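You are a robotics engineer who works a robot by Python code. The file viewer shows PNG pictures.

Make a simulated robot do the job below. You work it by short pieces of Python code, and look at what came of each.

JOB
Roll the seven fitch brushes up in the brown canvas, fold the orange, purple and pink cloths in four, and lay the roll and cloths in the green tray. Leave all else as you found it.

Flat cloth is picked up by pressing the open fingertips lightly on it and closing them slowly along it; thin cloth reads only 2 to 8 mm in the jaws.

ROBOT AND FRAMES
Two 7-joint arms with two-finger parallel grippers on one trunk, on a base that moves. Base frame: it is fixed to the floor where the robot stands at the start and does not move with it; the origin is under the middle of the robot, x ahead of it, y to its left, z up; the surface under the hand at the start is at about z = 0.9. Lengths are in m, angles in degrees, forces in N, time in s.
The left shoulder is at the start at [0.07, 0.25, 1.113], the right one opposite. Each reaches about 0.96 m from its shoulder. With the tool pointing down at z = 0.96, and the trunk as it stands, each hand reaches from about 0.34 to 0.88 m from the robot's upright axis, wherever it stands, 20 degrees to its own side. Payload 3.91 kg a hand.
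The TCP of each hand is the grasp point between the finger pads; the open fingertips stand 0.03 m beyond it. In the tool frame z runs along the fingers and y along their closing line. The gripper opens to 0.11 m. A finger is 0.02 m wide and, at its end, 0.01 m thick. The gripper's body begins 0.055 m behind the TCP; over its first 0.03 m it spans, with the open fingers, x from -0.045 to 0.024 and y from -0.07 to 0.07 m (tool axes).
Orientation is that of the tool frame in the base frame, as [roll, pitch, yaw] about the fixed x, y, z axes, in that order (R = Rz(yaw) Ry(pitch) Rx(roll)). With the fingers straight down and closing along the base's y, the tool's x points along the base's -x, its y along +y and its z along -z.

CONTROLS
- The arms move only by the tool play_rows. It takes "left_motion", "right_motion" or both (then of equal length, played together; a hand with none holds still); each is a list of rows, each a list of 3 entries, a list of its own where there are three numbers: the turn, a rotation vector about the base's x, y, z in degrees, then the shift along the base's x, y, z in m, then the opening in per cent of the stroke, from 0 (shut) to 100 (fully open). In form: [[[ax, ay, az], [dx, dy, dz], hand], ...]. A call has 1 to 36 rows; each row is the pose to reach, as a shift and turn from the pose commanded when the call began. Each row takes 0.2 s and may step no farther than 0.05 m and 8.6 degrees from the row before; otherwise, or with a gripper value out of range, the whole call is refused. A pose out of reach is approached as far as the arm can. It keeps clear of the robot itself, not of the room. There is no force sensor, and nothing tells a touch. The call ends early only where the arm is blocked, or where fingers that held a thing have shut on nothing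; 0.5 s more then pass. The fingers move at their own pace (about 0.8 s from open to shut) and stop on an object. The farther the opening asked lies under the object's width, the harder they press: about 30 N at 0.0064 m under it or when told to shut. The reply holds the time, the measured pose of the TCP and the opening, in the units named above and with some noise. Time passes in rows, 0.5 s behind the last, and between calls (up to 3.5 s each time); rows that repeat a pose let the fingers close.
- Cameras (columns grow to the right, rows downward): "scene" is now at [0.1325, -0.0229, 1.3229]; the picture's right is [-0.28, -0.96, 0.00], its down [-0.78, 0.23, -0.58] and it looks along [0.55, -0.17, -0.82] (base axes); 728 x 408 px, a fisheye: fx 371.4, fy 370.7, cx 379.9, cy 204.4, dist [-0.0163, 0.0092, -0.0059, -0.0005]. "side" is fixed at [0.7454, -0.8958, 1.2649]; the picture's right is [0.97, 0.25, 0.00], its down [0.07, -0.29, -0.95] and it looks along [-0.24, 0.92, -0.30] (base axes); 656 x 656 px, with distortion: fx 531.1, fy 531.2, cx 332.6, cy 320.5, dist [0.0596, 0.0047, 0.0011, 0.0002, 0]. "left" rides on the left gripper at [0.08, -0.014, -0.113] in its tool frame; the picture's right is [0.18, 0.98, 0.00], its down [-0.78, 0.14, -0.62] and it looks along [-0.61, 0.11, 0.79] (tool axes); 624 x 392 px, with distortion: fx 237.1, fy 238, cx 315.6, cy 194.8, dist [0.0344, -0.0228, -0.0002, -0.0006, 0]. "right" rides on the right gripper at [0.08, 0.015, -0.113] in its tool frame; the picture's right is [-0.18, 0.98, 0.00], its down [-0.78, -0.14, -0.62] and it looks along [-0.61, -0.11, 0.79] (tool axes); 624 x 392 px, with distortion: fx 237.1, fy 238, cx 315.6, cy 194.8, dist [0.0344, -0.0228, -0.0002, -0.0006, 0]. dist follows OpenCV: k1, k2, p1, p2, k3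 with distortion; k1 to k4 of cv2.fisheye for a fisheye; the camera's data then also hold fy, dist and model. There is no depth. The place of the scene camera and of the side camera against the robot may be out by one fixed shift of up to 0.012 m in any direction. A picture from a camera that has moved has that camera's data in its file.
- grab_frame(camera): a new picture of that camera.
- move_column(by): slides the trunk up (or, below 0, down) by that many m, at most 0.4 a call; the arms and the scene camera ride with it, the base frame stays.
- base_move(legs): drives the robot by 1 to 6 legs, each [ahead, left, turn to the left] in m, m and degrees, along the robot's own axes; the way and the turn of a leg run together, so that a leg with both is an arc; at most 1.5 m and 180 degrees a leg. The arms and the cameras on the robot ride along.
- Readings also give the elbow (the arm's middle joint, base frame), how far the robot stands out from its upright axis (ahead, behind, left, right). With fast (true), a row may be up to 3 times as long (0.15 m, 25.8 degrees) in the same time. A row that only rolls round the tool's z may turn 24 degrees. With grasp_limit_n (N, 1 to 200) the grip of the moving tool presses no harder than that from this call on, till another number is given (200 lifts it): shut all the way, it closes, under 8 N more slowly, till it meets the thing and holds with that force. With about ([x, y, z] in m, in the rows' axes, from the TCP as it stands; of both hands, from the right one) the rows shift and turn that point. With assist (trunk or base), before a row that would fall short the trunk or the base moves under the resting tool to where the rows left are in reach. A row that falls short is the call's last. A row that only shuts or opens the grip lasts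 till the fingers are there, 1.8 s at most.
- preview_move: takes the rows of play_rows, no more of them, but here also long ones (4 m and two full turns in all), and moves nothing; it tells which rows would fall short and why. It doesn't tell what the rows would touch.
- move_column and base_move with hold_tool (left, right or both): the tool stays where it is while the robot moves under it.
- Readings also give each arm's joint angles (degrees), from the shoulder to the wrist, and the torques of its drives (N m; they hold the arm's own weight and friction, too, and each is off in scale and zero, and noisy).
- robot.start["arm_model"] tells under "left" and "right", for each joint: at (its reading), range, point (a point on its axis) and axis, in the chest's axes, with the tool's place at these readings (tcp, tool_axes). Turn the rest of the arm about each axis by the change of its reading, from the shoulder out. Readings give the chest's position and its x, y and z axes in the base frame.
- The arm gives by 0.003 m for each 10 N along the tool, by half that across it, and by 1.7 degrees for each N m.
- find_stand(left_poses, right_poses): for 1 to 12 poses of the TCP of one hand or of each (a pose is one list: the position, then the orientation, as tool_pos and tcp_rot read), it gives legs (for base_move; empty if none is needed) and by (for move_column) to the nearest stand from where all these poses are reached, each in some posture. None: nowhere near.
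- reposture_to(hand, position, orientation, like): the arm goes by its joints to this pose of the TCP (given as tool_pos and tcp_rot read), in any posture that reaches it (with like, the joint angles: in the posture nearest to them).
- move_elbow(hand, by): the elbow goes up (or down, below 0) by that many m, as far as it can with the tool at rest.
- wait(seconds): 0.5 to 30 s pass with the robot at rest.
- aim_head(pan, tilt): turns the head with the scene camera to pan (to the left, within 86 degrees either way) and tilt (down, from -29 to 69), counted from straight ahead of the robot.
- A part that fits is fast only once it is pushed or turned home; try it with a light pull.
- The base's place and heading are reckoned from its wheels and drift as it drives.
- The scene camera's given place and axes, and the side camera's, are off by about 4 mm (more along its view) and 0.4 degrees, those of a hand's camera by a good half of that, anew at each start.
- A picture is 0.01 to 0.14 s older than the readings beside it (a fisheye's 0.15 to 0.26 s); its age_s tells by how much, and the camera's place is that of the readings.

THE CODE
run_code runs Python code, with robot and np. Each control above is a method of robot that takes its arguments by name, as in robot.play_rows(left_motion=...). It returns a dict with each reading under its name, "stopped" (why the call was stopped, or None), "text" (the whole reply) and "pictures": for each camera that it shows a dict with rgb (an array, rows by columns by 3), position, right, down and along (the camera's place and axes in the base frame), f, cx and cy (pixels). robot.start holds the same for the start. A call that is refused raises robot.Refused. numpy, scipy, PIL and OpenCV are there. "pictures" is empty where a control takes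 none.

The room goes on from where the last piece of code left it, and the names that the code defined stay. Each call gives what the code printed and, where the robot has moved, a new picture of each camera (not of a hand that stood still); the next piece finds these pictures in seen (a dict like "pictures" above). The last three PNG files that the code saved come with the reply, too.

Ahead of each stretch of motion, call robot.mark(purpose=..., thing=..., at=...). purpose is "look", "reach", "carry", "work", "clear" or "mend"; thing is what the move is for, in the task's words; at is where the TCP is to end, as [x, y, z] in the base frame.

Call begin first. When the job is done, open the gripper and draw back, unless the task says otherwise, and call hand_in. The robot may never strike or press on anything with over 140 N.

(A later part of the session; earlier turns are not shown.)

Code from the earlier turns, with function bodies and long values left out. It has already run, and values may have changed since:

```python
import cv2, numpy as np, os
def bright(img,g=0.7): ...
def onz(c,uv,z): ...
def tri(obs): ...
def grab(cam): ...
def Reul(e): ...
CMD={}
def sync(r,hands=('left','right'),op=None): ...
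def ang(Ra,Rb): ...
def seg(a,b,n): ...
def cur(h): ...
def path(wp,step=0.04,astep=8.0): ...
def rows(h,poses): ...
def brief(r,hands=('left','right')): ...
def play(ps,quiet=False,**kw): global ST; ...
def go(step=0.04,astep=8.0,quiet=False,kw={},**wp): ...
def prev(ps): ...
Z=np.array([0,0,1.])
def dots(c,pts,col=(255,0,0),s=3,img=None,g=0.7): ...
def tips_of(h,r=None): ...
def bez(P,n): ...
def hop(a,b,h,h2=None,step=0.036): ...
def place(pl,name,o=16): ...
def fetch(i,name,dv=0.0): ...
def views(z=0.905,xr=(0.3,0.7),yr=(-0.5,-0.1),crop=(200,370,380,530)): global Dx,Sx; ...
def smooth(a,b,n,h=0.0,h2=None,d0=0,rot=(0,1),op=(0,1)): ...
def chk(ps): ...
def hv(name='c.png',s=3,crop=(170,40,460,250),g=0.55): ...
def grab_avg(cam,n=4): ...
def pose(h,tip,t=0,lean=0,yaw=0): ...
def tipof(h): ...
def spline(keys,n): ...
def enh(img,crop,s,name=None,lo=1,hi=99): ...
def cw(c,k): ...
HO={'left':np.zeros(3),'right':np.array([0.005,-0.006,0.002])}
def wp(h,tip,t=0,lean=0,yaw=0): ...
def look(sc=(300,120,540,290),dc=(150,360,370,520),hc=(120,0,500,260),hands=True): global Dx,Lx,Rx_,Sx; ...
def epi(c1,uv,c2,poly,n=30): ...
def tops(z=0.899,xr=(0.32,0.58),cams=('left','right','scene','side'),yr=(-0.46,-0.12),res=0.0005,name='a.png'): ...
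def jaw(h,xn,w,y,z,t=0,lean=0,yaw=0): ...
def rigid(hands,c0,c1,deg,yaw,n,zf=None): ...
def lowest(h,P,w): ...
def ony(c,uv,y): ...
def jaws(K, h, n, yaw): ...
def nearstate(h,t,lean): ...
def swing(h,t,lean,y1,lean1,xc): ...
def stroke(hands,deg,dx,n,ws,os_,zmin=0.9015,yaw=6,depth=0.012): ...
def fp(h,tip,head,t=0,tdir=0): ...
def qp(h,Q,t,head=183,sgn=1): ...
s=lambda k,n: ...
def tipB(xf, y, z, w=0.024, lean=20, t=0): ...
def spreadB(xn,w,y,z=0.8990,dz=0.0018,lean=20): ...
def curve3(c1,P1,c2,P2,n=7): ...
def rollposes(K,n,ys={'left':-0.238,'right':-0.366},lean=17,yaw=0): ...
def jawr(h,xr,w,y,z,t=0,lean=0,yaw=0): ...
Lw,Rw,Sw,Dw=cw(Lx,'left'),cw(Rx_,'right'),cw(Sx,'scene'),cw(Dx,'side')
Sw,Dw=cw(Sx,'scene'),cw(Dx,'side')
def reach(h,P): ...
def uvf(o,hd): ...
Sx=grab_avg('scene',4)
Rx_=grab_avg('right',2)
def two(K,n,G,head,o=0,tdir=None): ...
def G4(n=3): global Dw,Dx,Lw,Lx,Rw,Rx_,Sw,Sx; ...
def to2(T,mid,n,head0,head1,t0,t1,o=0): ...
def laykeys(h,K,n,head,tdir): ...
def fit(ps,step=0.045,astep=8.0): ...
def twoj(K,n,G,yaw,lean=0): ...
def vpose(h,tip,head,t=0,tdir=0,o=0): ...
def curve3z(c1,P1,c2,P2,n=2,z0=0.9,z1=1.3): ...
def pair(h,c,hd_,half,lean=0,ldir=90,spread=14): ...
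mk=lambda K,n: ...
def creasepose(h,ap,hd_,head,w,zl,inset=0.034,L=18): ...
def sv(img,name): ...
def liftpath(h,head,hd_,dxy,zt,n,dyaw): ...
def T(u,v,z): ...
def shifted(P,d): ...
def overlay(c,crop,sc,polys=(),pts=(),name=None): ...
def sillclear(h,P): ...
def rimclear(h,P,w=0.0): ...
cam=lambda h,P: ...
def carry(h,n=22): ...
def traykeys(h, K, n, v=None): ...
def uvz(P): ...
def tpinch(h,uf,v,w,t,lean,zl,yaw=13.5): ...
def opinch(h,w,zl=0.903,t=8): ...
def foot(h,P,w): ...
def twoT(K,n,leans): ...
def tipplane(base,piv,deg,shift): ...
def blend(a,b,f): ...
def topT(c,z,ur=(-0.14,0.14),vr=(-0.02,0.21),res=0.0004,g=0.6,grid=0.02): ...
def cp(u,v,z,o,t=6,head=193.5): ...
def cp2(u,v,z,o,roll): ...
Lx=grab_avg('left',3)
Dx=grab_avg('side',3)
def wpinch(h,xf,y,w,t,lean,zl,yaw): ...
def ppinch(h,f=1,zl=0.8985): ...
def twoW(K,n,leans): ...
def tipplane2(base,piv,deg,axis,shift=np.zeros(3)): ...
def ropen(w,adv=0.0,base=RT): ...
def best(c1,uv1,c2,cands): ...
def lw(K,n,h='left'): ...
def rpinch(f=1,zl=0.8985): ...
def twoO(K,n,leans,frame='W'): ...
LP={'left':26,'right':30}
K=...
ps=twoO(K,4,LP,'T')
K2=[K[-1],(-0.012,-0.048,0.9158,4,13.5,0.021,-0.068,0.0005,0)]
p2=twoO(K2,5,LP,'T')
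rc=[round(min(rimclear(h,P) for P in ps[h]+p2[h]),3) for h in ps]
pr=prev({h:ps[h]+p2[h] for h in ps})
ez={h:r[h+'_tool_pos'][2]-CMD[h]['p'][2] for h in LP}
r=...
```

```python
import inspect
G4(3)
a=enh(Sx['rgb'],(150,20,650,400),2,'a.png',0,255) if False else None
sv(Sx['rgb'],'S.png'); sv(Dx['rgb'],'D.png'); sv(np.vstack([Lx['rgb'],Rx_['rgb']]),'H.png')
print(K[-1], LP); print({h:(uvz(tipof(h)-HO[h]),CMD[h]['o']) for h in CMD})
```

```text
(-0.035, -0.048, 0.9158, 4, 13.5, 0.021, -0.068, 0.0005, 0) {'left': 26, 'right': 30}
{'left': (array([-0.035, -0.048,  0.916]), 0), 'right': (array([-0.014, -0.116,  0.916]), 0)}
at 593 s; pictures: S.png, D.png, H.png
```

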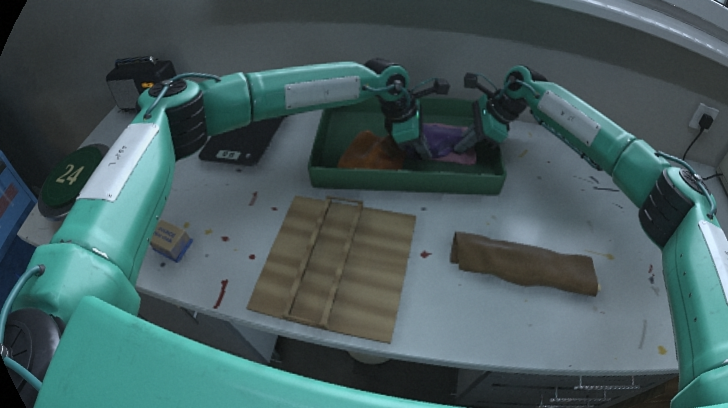

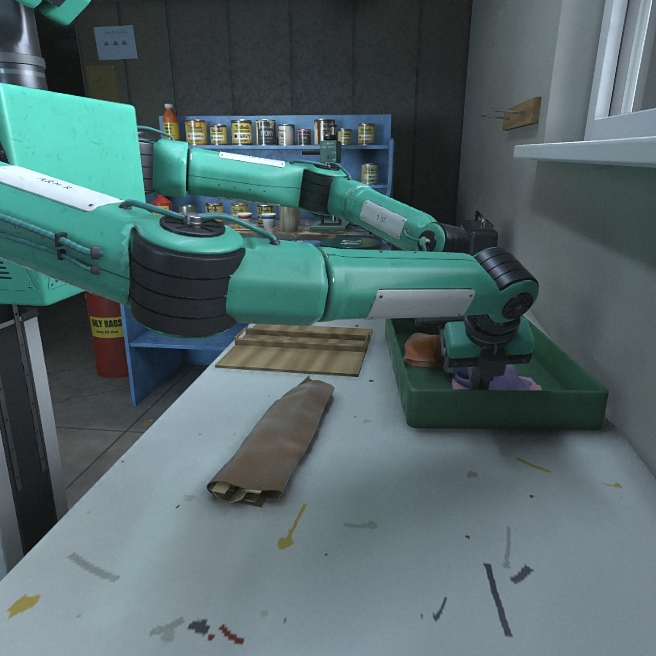

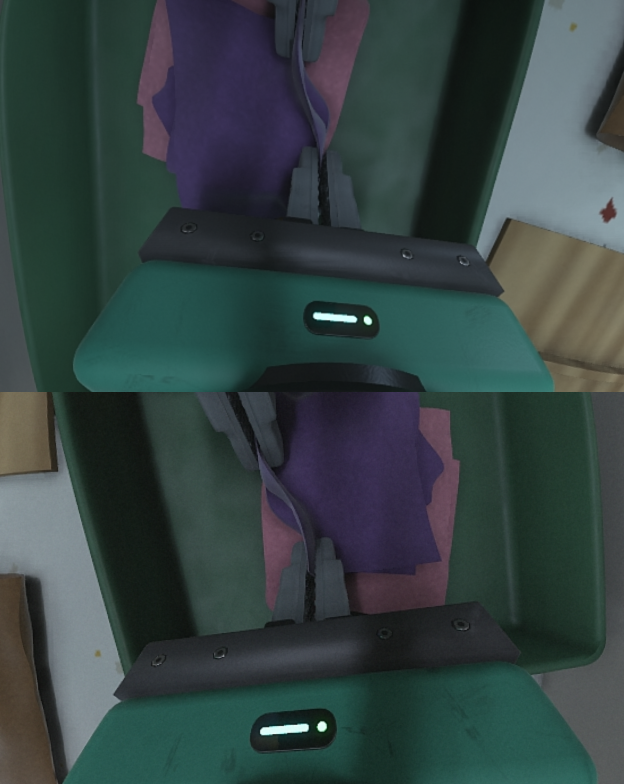

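```python
K=[(-0.035,-0.048,0.9158,4,13.5,0.021,-0.068,0.0005,0),(-0.032,-0.048,0.9156,4,13.5,0.021,-0.068,0.0032,0),(-0.013,-0.048,0.9154,4,13.5,0.021,-0.068,0.0036,0)]
ps=twoO(K,[2,5],LP,'T') if False else None
```

```text
at 593 s; pictures: none, as the robot has not moved
```

```python
K=[(-0.035,-0.048,0.9158,4,13.5,0.021,-0.068,0.0005,0),(-0.029,-0.048,0.9155,4,13.5,0.021,-0.068,0.0032,0),(-0.013,-0.048,0.9154,4,13.5,0.021,-0.068,0.0034,0)]
ps=twoO(K,6,LP,'T'); chk(ps)
print([ (h,round(rimclear(h,ps[h][-1]),3),round(sillclear(h,ps[h][-1]),3)) for h in ps])
r=prev(ps)
if 'every row' in r['text']:
    robot.mark(purpose='carry',thing='purple cloth',at=list(map(float,ps['left'][-1][0])))
    r=play(ps)
    G4(3); sv(Sx['rgb'],'S.png'); sv(np.vstack([Lx['rgb'],Rx_['rgb']]),'H.png')
```

```text
left 6 max step 0.007 max turn 0.0
right 6 max step 0.007 max turn 0.0
[('left', 0.041, 0.111), ('right', 0.013, 0.079)]
every row is in reach
left [ 0.7292 -0.031   0.9432] [-175.5, -26.2, -78.4] open 0.0042 err [-0.0006  0.0003  0.0009] aerr 0.3 q [81.2, 20.4, -94.8, 63.9, -78.7, 56.7, -45.1] tq [27.11, 1.77, 6.49, 1.0, -0.02, 0.12, -0.06]
right [ 0.7761 -0.1248  0.9495] [175.3, -29.9, 106.1] open 0.0036 err [-0.0016  0.0011  0.0028] aerr 0.3 q [77.3, 11.9, -83.3, 42.6, -73.7, 69.6, -74.9] tq [24.59, 1.92, 5.02, 0.86, -0.34, -0.69, 0.04]
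at 595 s; pictures: scene, right, left, side, S.png, H.png
```

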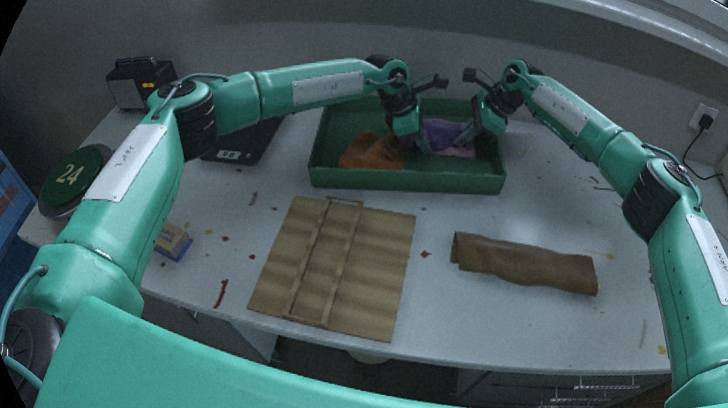

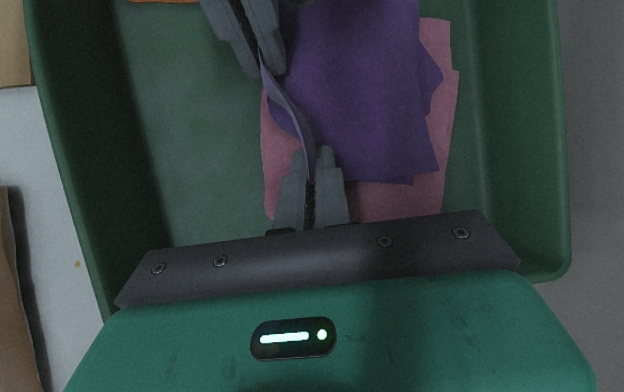

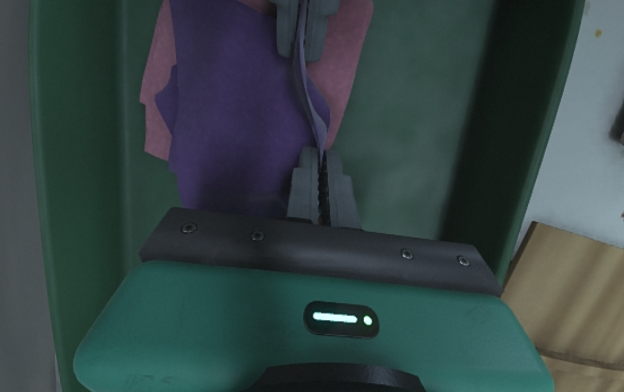

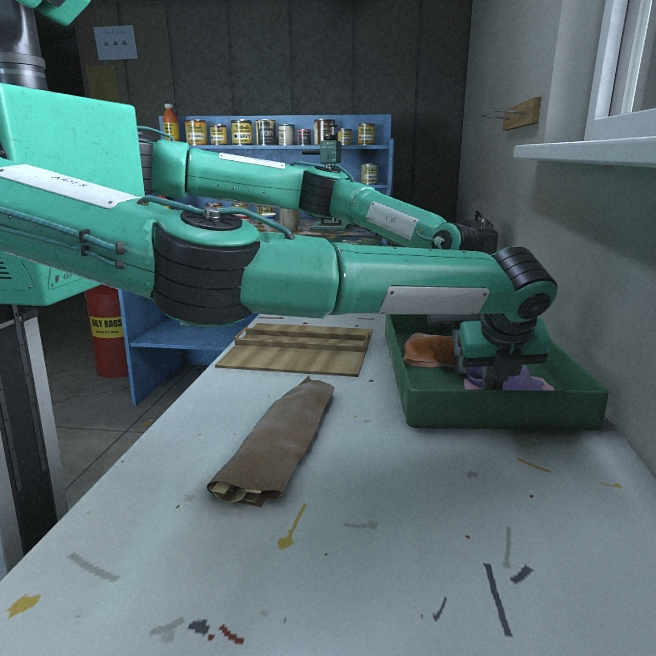

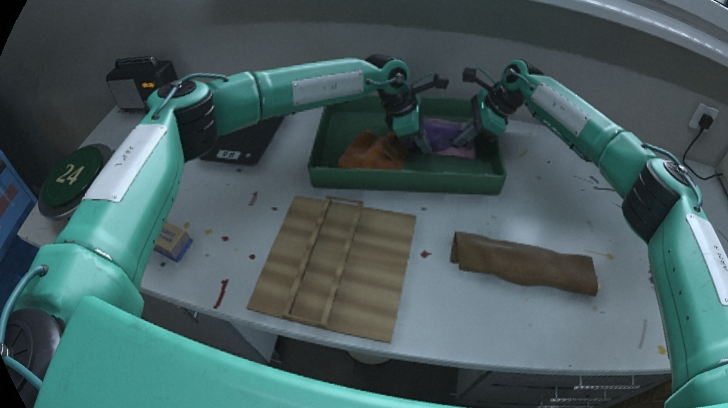

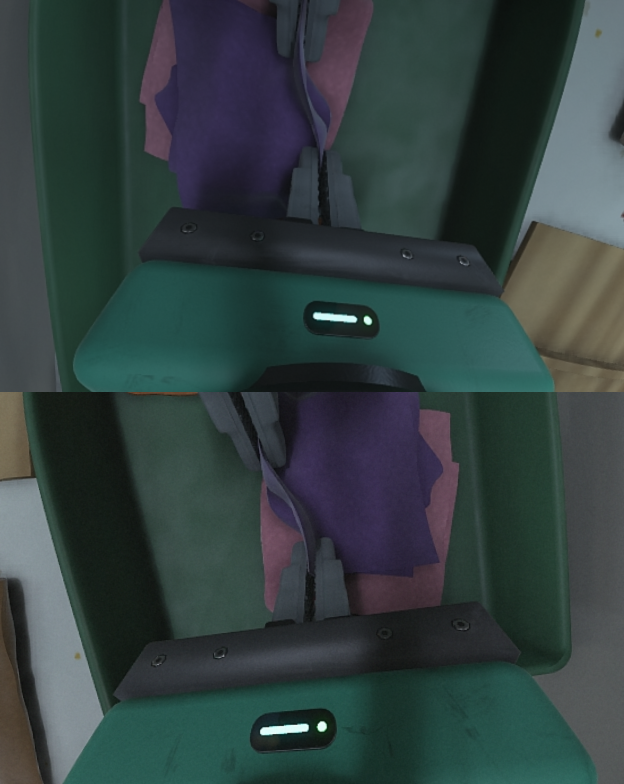

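```python
K=[(-0.013,-0.048,0.9154,4,13.5,0.021,-0.068,0.0034,0),(-0.018,-0.048,0.9175,4,13.5,0.021,-0.068,0.0035,14),(-0.027,-0.048,0.9205,5,13.5,0.021,-0.068,0.0035,32),(-0.033,-0.048,0.928,6,13.5,0.021,-0.068,0.003,42),(-0.036,-0.046,0.955,7,13.5,0.021,-0.070,0.002,44),(-0.04,-0.035,1.0,8,13.5,0.018,-0.085,0.0,44)]
ps=twoO(K,12,LP,'T'); chk(ps)
for h in ps: print(h,[round(rimclear(h,P,P[2]*0.0011),3) for P in ps[h]],[round(sillclear(h,P),3) for P in ps[h]])
print([round(np.linalg.norm(cam('left',a)-cam('right',b)),3) for a,b in zip(ps['left'],ps['right'])])
r=prev(ps)
```

```text
left 12 max step 0.022 max turn 0.5
right 12 max step 0.021 max turn 0.5
left [0.04, 0.039, 0.037, 0.033, 0.031, 0.031, 0.032, 0.037, 0.048, 0.051, 0.056, 0.063] [0.111, 0.113, 0.115, 0.119, 0.123, 0.125, 0.127, 0.127, 0.125, 0.123, 0.122, 0.119]
right [0.014, 0.014, 0.015, 0.016, 0.018, 0.02, 0.023, 0.03, 0.041, 0.052, 0.06, 0.068] [0.078, 0.078, 0.078, 0.08, 0.081, 0.081, 0.081, 0.078, 0.072, 0.064, 0.058, 0.057]
[np.float64(0.065), np.float64(0.065), np.float64(0.065), np.float64(0.065), np.float64(0.065), np.float64(0.065), np.float64(0.065), np.float64(0.065), np.float64(0.066), np.float64(0.067), np.float64(0.072), np.float64(0.08)]
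every row is in reach
at 595 s; pictures: scene, side
```

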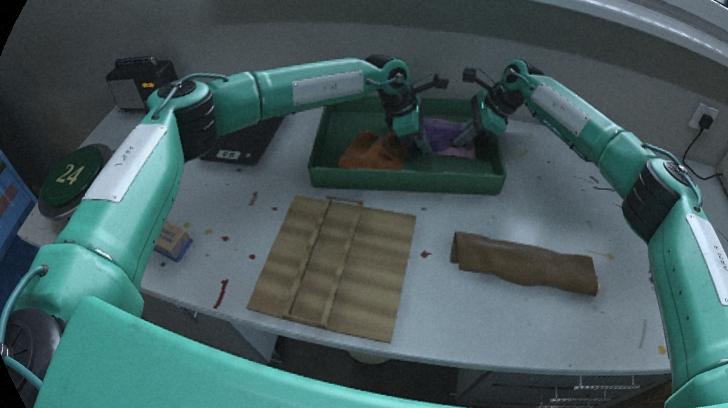

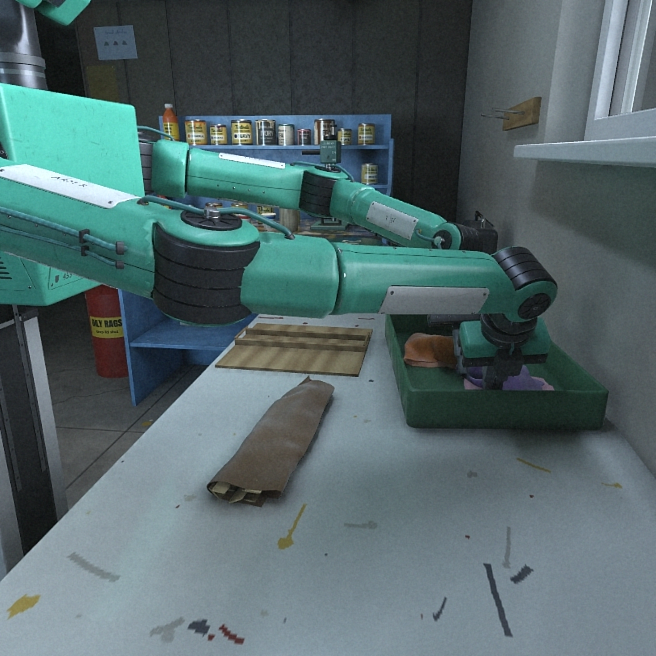

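```python
robot.mark(purpose='clear',thing='purple cloth',at=list(map(float,ps['left'][9][0])))
r=play({h:ps[h][:10] for h in ps})
G4(3); sv(enh(Sx['rgb'],(290,80,520,210),5),'S.png'); sv(np.vstack([bright(Lx['rgb'],0.7),bright(Rx_['rgb'],0.7)]),'H.png'); sv(enh(Dx['rgb'],(380,300,620,440),5),'D.png')
```

```text
left [ 0.7051 -0.0336  0.9869] [-172.1, -25.8, -79.9] open 0.0491 err [ 0.0004  0.0008 -0.0008] aerr 0.1 q [85.5, 24.9, -95.8, 75.3, -82.9, 55.9, -36.8] tq [28.1, 0.41, 8.27, 1.13, 0.19, -0.35, -0.02]
right [ 0.7541 -0.1312  0.9908] [171.9, -29.5, 107.7] open 0.049 err [0.0008 0.0007 0.0003] aerr 0.3 q [79.7, 19.2, -83.8, 58.1, -76.2, 66.9, -66.5] tq [26.17, -0.11, 8.91, 1.72, 0.59, -0.36, -0.08]
at 598 s; pictures: scene, right, left, side, S.png, H.png, D.png
```

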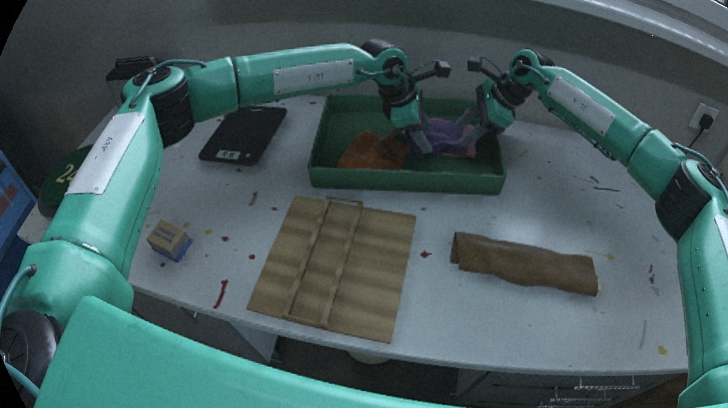

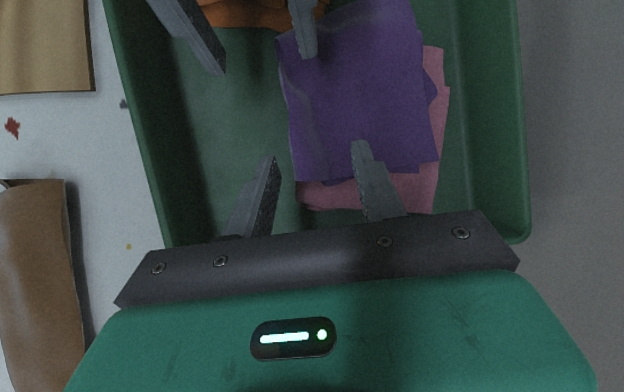

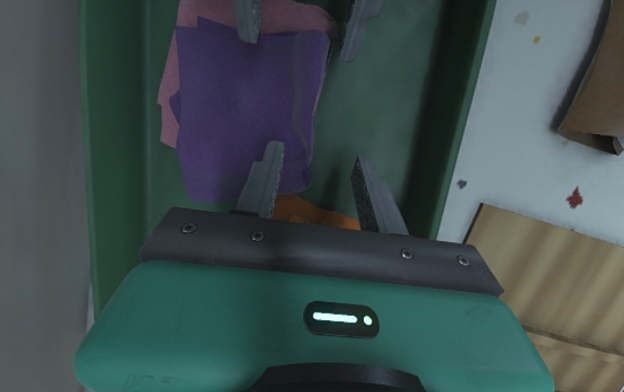

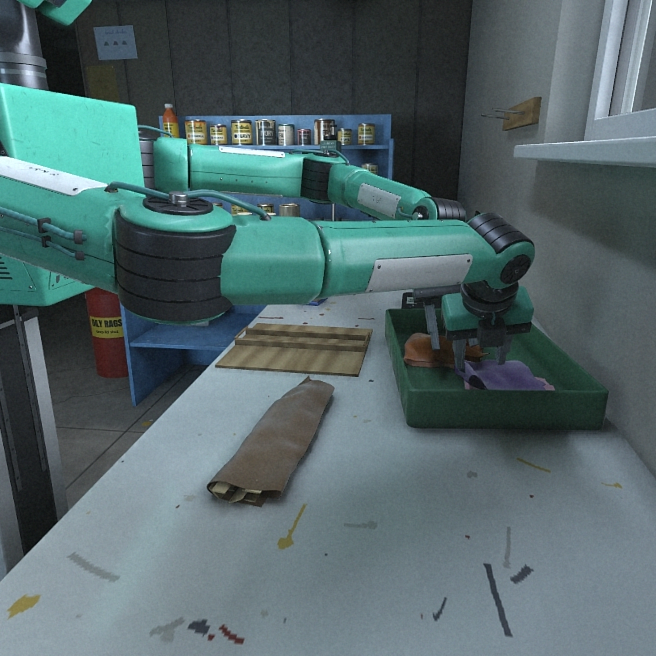

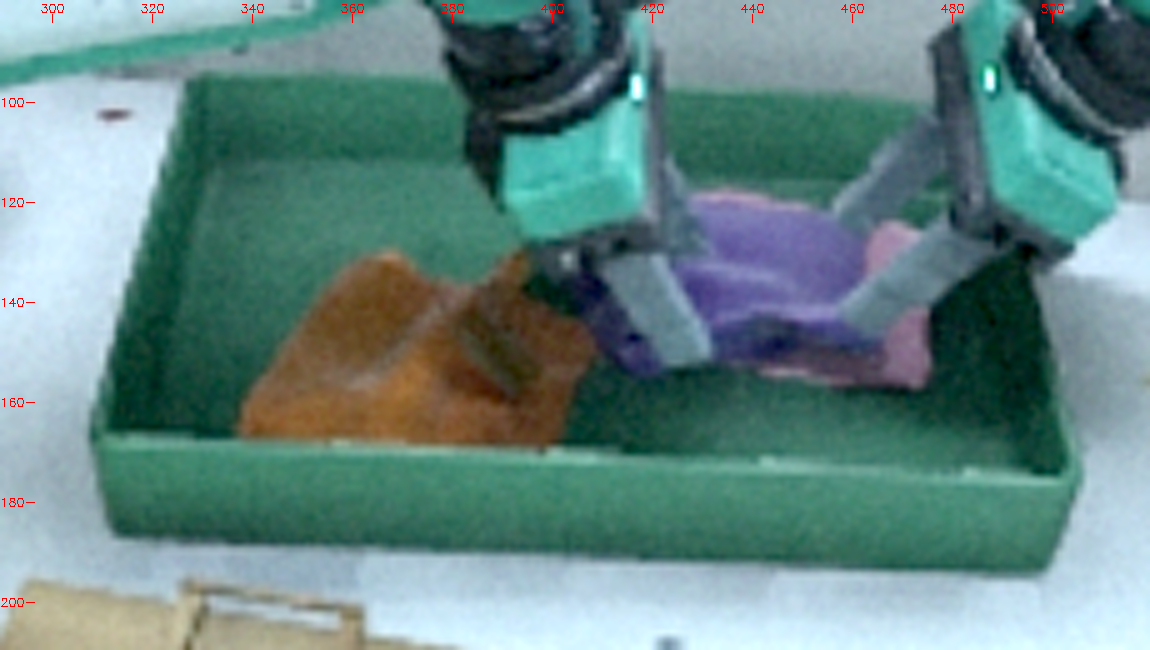

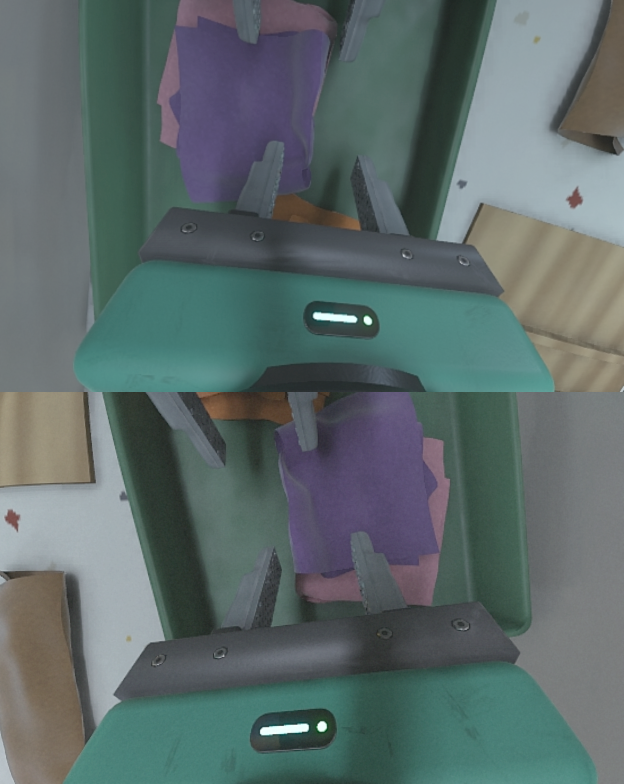

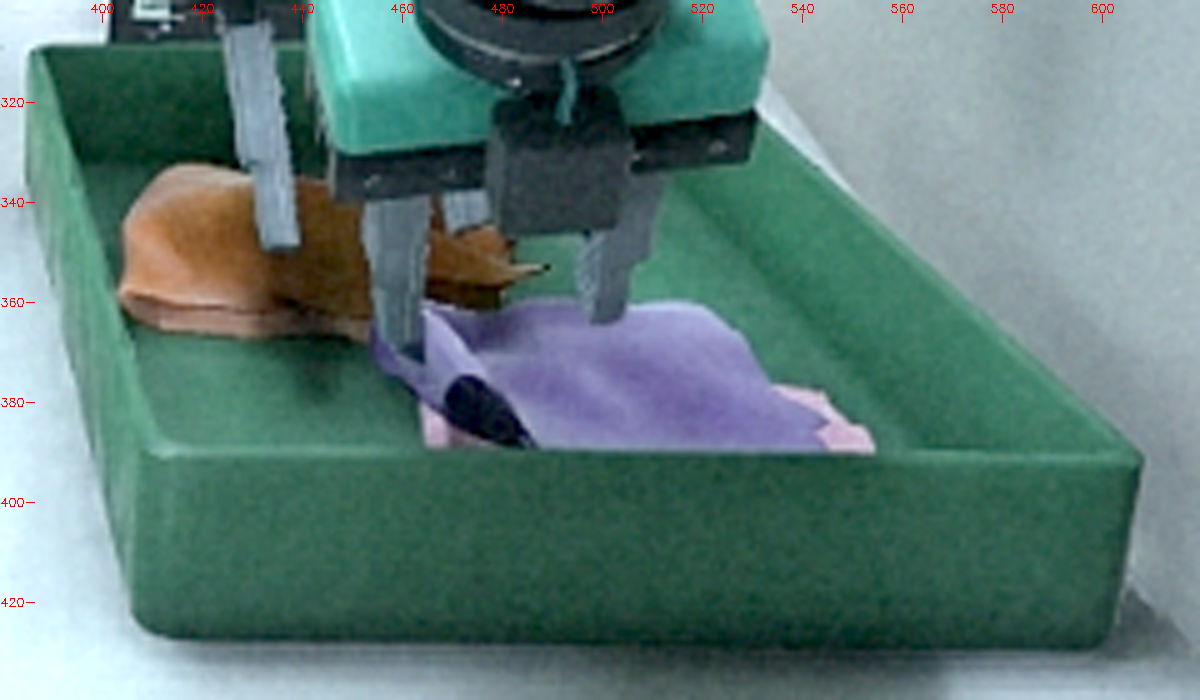

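```python
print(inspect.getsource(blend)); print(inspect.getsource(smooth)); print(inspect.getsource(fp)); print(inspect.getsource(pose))
a=cur('left'); b=vpose('left',T(-0.03,0.072,0.995),176,4,13.5,66)
ps={'left':[]}
N=18
for i in range(1,N+1):
    f=smooth(i/N); P=blend(a,b,f); ps['left'].append((P[0]+Z*0.025*np.sin(np.pi*min(1,i/N*1.0))*(1-f),P[1],P[2]))
ps=fit(ps); chk(ps)
print([round(rimclear('left',P,P[2]*0.0011),3) for P in ps['left']]); print([lowest('left',P,P[2]*0.0011)[0] for P in ps['left']])
print([round(np.linalg.norm(cam('left',P)-cam('right',cur('right'))),3) for P in ps['left']])
r=prev(ps)
```

```text
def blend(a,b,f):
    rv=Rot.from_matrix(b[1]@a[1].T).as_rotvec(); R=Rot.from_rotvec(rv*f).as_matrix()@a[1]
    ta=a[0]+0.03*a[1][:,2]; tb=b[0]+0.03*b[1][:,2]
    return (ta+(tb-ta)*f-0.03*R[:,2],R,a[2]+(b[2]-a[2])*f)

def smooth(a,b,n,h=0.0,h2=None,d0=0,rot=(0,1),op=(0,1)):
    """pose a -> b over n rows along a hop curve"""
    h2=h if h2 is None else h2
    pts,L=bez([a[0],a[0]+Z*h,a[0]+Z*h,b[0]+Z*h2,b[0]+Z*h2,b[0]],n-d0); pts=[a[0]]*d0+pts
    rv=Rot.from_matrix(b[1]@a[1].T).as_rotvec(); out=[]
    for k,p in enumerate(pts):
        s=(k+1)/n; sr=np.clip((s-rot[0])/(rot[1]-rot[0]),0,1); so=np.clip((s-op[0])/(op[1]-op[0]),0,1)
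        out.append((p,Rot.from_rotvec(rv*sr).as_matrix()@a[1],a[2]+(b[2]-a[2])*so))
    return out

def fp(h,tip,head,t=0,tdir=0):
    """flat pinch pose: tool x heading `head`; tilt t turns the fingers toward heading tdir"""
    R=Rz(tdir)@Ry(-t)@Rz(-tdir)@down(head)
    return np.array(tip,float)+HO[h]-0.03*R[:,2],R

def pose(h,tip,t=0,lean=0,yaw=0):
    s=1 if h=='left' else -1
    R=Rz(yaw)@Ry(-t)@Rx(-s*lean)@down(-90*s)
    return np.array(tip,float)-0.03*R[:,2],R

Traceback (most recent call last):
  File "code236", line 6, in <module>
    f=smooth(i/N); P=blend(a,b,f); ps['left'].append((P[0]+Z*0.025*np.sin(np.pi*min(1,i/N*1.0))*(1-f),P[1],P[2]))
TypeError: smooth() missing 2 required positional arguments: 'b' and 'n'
at 598 s; pictures: none, as the robot has not moved
```

```python
ss=lambda x:(lambda t:t*t*(3-2*t))(float(np.clip(x,0,1)))
a=cur('left'); b=vpose('left',T(-0.03,0.072,0.99),176,4,13.5,66)
ps={'left':[]}
N=16
for i in range(1,N+1):
    f=0.5*ss(i/N)+0.5*i/N; P=blend(a,b,f); ps['left'].append((P[0]+Z*0.03*np.sin(np.pi*f)*(1-f),P[1],P[2]))
ps=fit(ps); chk(ps)
print([round(rimclear('left',P,P[2]*0.0011),3) for P in ps['left']]); print([lowest('left',P,P[2]*0.0011)[0] for P in ps['left']])
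print([round(float(np.linalg.norm(cam('left',P)-cam('right',cur('right')))),3) for P in ps['left']])
r=prev(ps)
if 'every row' in r['text']:
    robot.mark(purpose='reach',thing='orange cloth',at=list(map(float,b[0])))
    r=play(ps)
    G4(4); sv(enh(Sx['rgb'],(290,80,520,210),5),'S.png'); sv(enh(Lx['rgb'],(150,0,480,240),3),'H.png'); sv(enh(Dx['rgb'],(380,300,620,440),5),'D.png')
```

```text
left 17 max step 0.008 max turn 7.6
[0.053, 0.055, 0.056, 0.057, 0.059, 0.061, 0.063, 0.066, 0.069, 0.072, 0.077, 0.081, 0.087, 0.088, 0.084, 0.08, 0.077]
[0.9562, 0.9608, 0.9656, 0.9702, 0.9743, 0.9775, 0.9798, 0.9811, 0.9818, 0.9822, 0.9826, 0.9832, 0.9841, 0.9852, 0.9868, 0.9885, 0.9884]
[0.071, 0.076, 0.082, 0.09, 0.099, 0.109, 0.12, 0.131, 0.142, 0.154, 0.167, 0.18, 0.192, 0.203, 0.213, 0.222, 0.229]
every row is in reach
left [0.6884 0.0689 1.0194] [179.0, 3.7, 176.0] open 0.0709 err [ 0.0003  0.0003 -0.0005] aerr 0.2 q [92.7, 26.3, -99.8, 74.2, -88.7, 79.8, -142.0] tq [28.11, 0.22, 7.83, -0.1, -0.08, -0.01, 0.02]
at 602 s; pictures: scene, left, side, S.png, H.png, D.png
```

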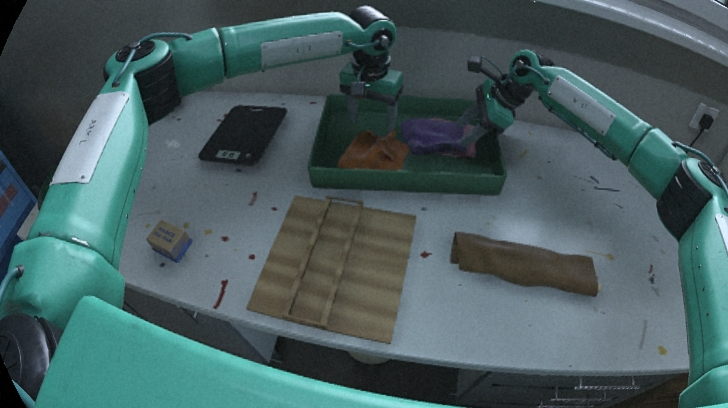

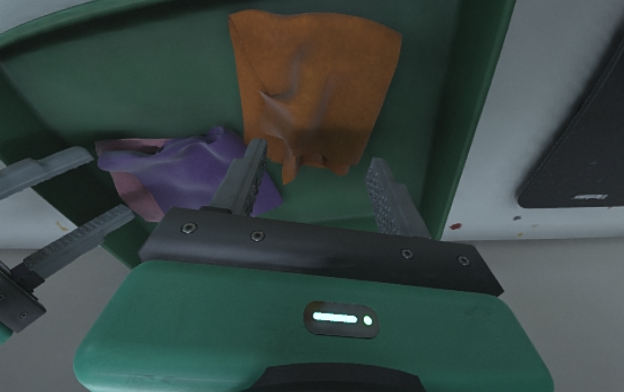

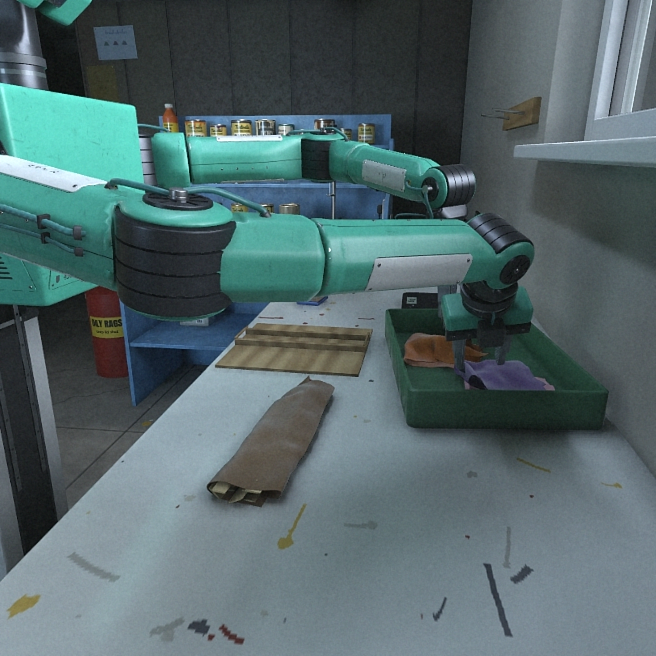

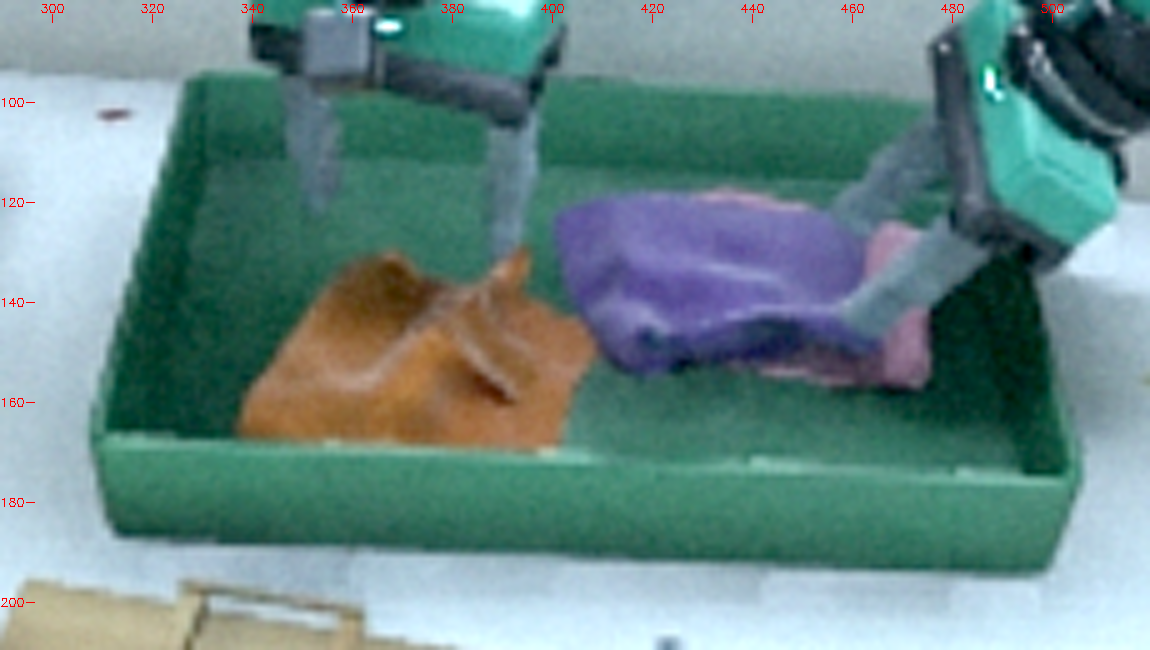

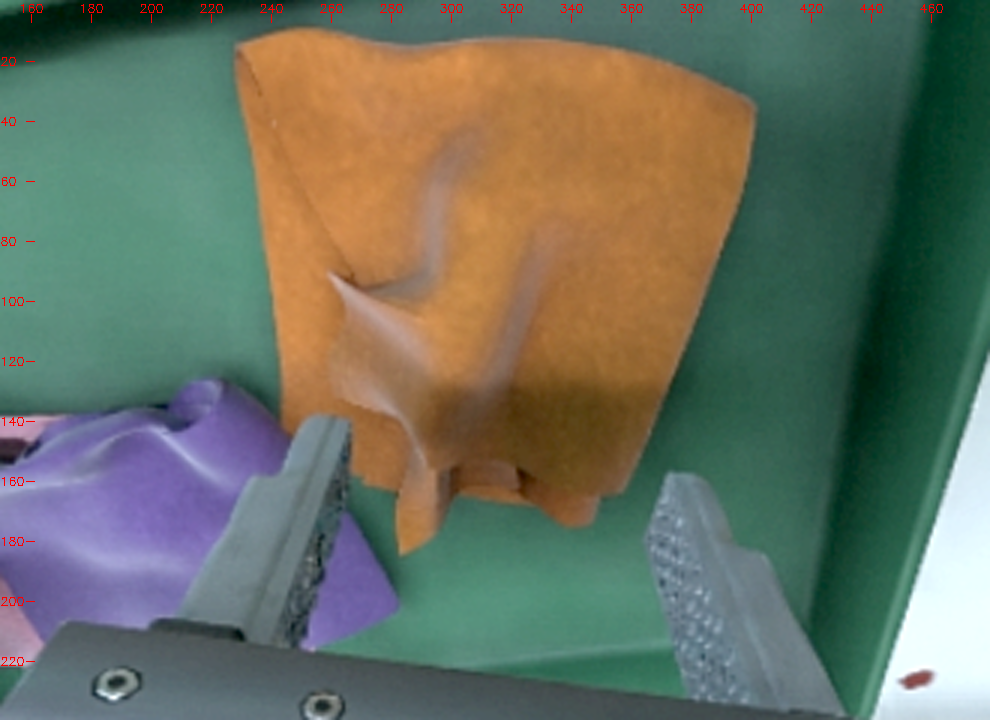

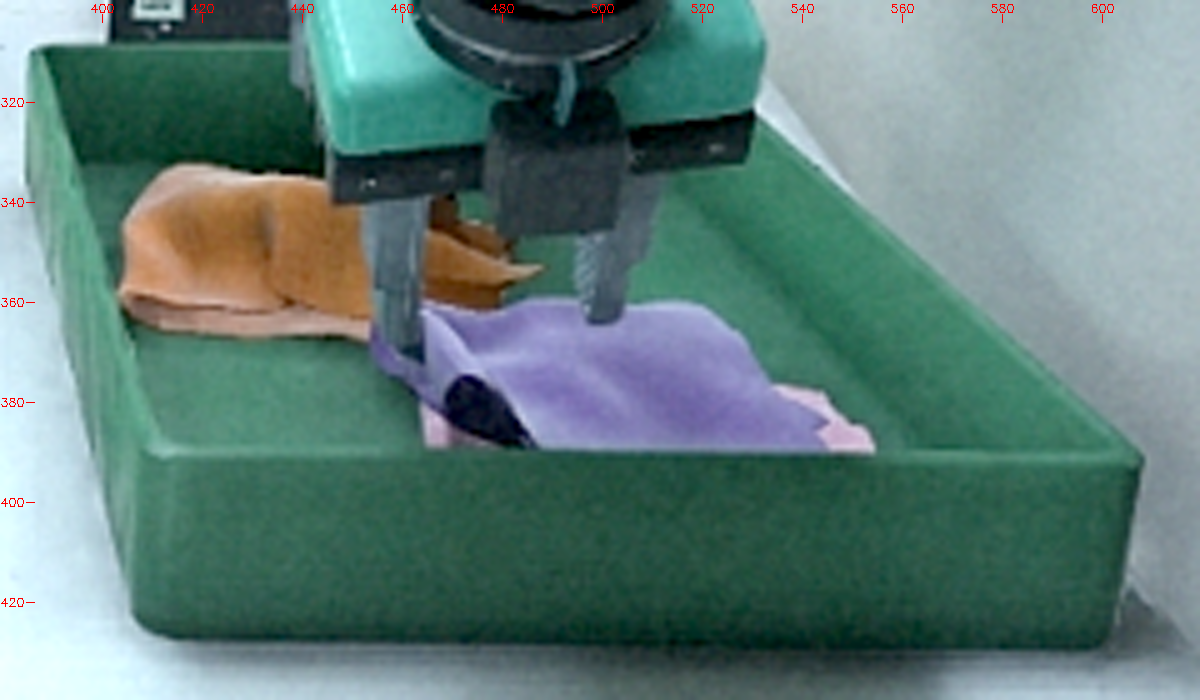

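```python
a=topT(Lw,0.912,ur=(-0.14,0.14),vr=(-0.19,0.2),res=0.0004,g=0.6); b=topT(Sw,0.912,ur=(-0.14,0.14),vr=(-0.19,0.2),res=0.0004,g=0.6)
sv(np.vstack([a,b]),'T.png')
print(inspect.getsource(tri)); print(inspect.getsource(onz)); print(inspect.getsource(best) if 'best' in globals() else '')
```

```text
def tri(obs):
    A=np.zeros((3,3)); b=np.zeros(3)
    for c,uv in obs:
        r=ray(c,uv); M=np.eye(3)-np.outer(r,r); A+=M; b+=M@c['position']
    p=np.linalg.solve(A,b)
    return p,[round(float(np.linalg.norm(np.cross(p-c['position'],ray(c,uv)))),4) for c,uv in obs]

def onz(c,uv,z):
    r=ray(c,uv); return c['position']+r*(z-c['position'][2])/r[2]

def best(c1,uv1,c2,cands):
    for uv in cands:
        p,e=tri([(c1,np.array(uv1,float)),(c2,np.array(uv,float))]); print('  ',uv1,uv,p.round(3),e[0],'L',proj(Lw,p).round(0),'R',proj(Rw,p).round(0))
at 602 s; pictures: T.png
```

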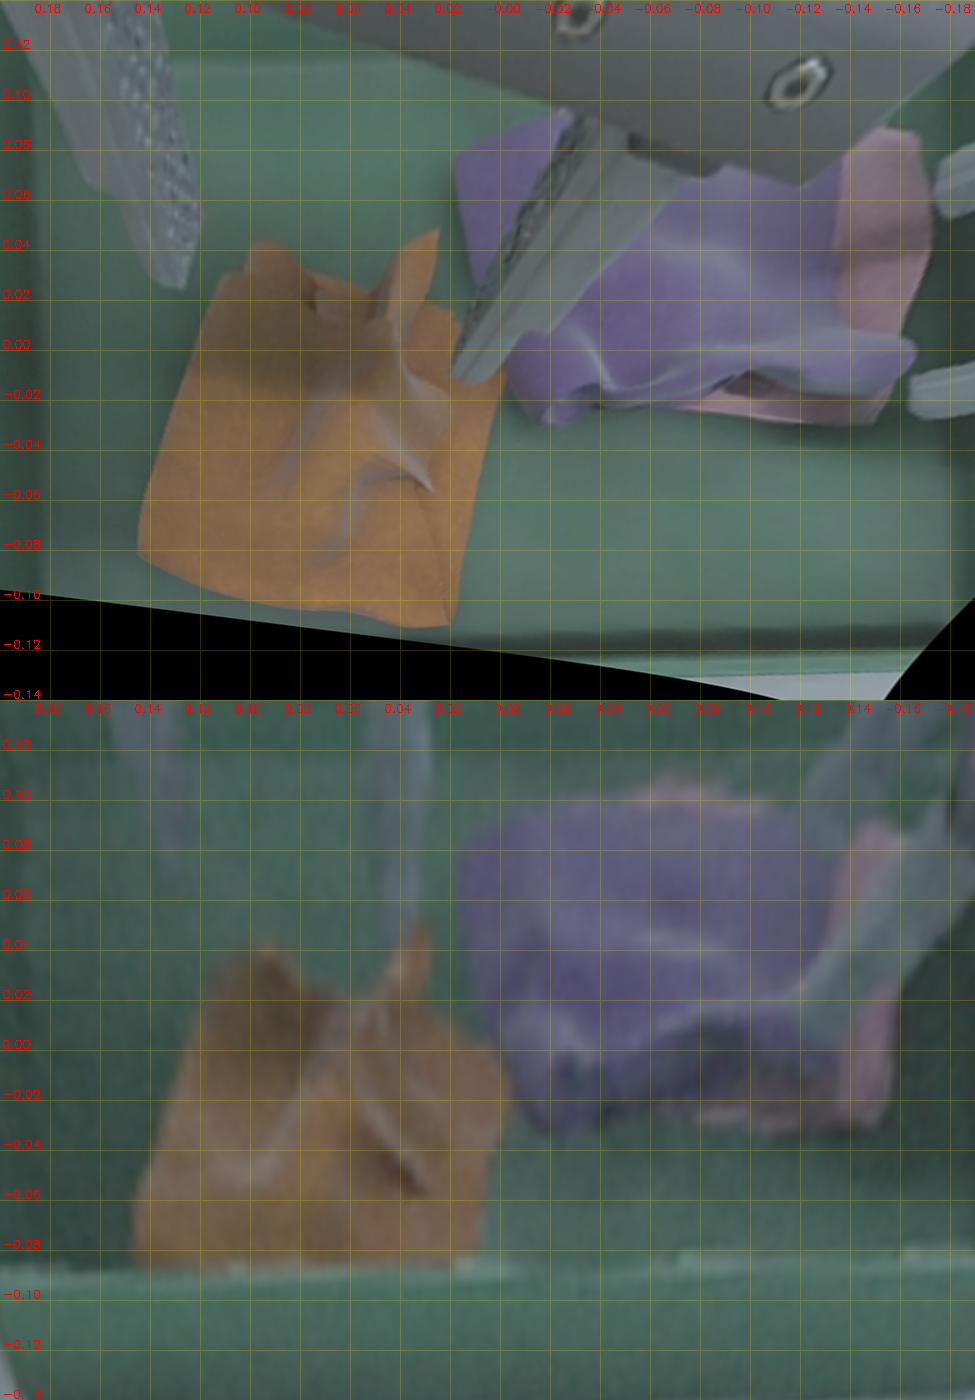

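```python
Pp=vpose('left',T(-0.057,0.076,0.9075),171,0,13.5,64)
F=foot('left',Pp,0.0704)
print([uvz(np.mean(f,0)) for f in F], lowest('left',Pp,0.0704), rimclear('left',Pp,0.0704))
overlay(Lw,(180,0,440,200),4,F,[],'O.png')
print(robot.start['arm_model']['left'])
```

```text
[array([-0.072,  0.039,  0.908]), array([-0.042,  0.113,  0.908])] [0.9075, 0.9925] 0.038269249140641504
{'at': [104.16, 36.71, -90.51, 85.59, -79.18, 98.67, -130.08], 'range': [[-66.0, 170.0], [-23.0, 147.0], [-147.0, 147.0], [2.0, 144.0], [-164.0, 164.0], [-115.0, 115.0], [-172.0, 172.0]], 'point': [[0.0655, 0.1744, 0.0006], [0.0655, 0.25, 0.0006], [0.1587, 0.3217, 0.0245], [0.3877, 0.4731, 0.0831], [0.478, 0.3971, 0.1052], [0.6388, 0.2075, 0.1442], [0.6391, 0.2074, 0.0892]], 'axis': [[0.0, -1.0, 0.0], [-0.2485, 0.0, 0.9686], [-0.7765, -0.5978, -0.1992], [0.2434, 0.0071, -0.9699], [-0.6392, 0.7532, -0.1549], [0.7622, 0.6473, 0.0024], [-0.0046, 0.0017, 1.0]], 'slides': [False, False, False, False, False, False, False], 'tcp': [0.6397, 0.2072, -0.0458], 'tool_axes': [[-1.0, -0.0046, -0.0046], [-0.0046, 1.0, -0.0017], [0.0046, -0.0017, -1.0]]}
at 602 s; pictures: O.png
```

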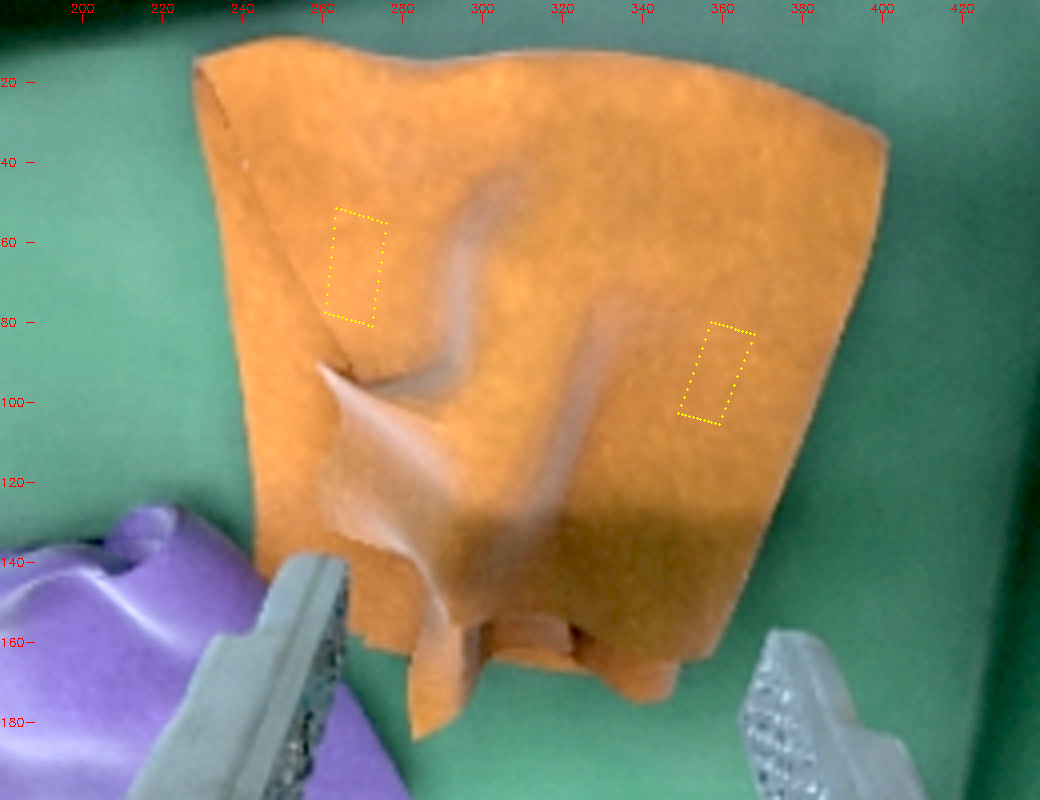

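```python
a=cur('left'); Pp=vpose('left',T(-0.057,0.076,0.9072),171,0,13.5,64); Ph=(Pp[0]+Z*0.03,Pp[1],Pp[2])
ps={'left':[blend(a,Ph,f) for f in (0.2,0.5,0.8,1.0)]+[blend(Ph,Pp,f) for f in (0.4,0.7,0.9,1.0)]}
r=prev(ps)
if 'every row' in r['text']:
    robot.mark(purpose='reach',thing='orange cloth',at=list(map(float,Pp[0])))
    r=play(ps)
    G4(2); sv(enh(Sx['rgb'],(290,80,520,210),5),'S.png'); sv(enh(Lx['rgb'],(110,0,520,240),3),'H.png')
```

```text
every row is in reach
left [0.6631 0.0664 0.937 ] [-179.8, 0.1, 171.2] open 0.0708 err [ 0.0002 -0.0003 -0.0002] aerr 0.3 q [86.1, 26.7, -101.4, 75.0, -90.2, 76.0, -146.0] tq [27.08, 0.41, 6.72, 0.54, -0.1, 0.2, 0.01]
at 604 s; pictures: scene, left, side, S.png, H.png
```

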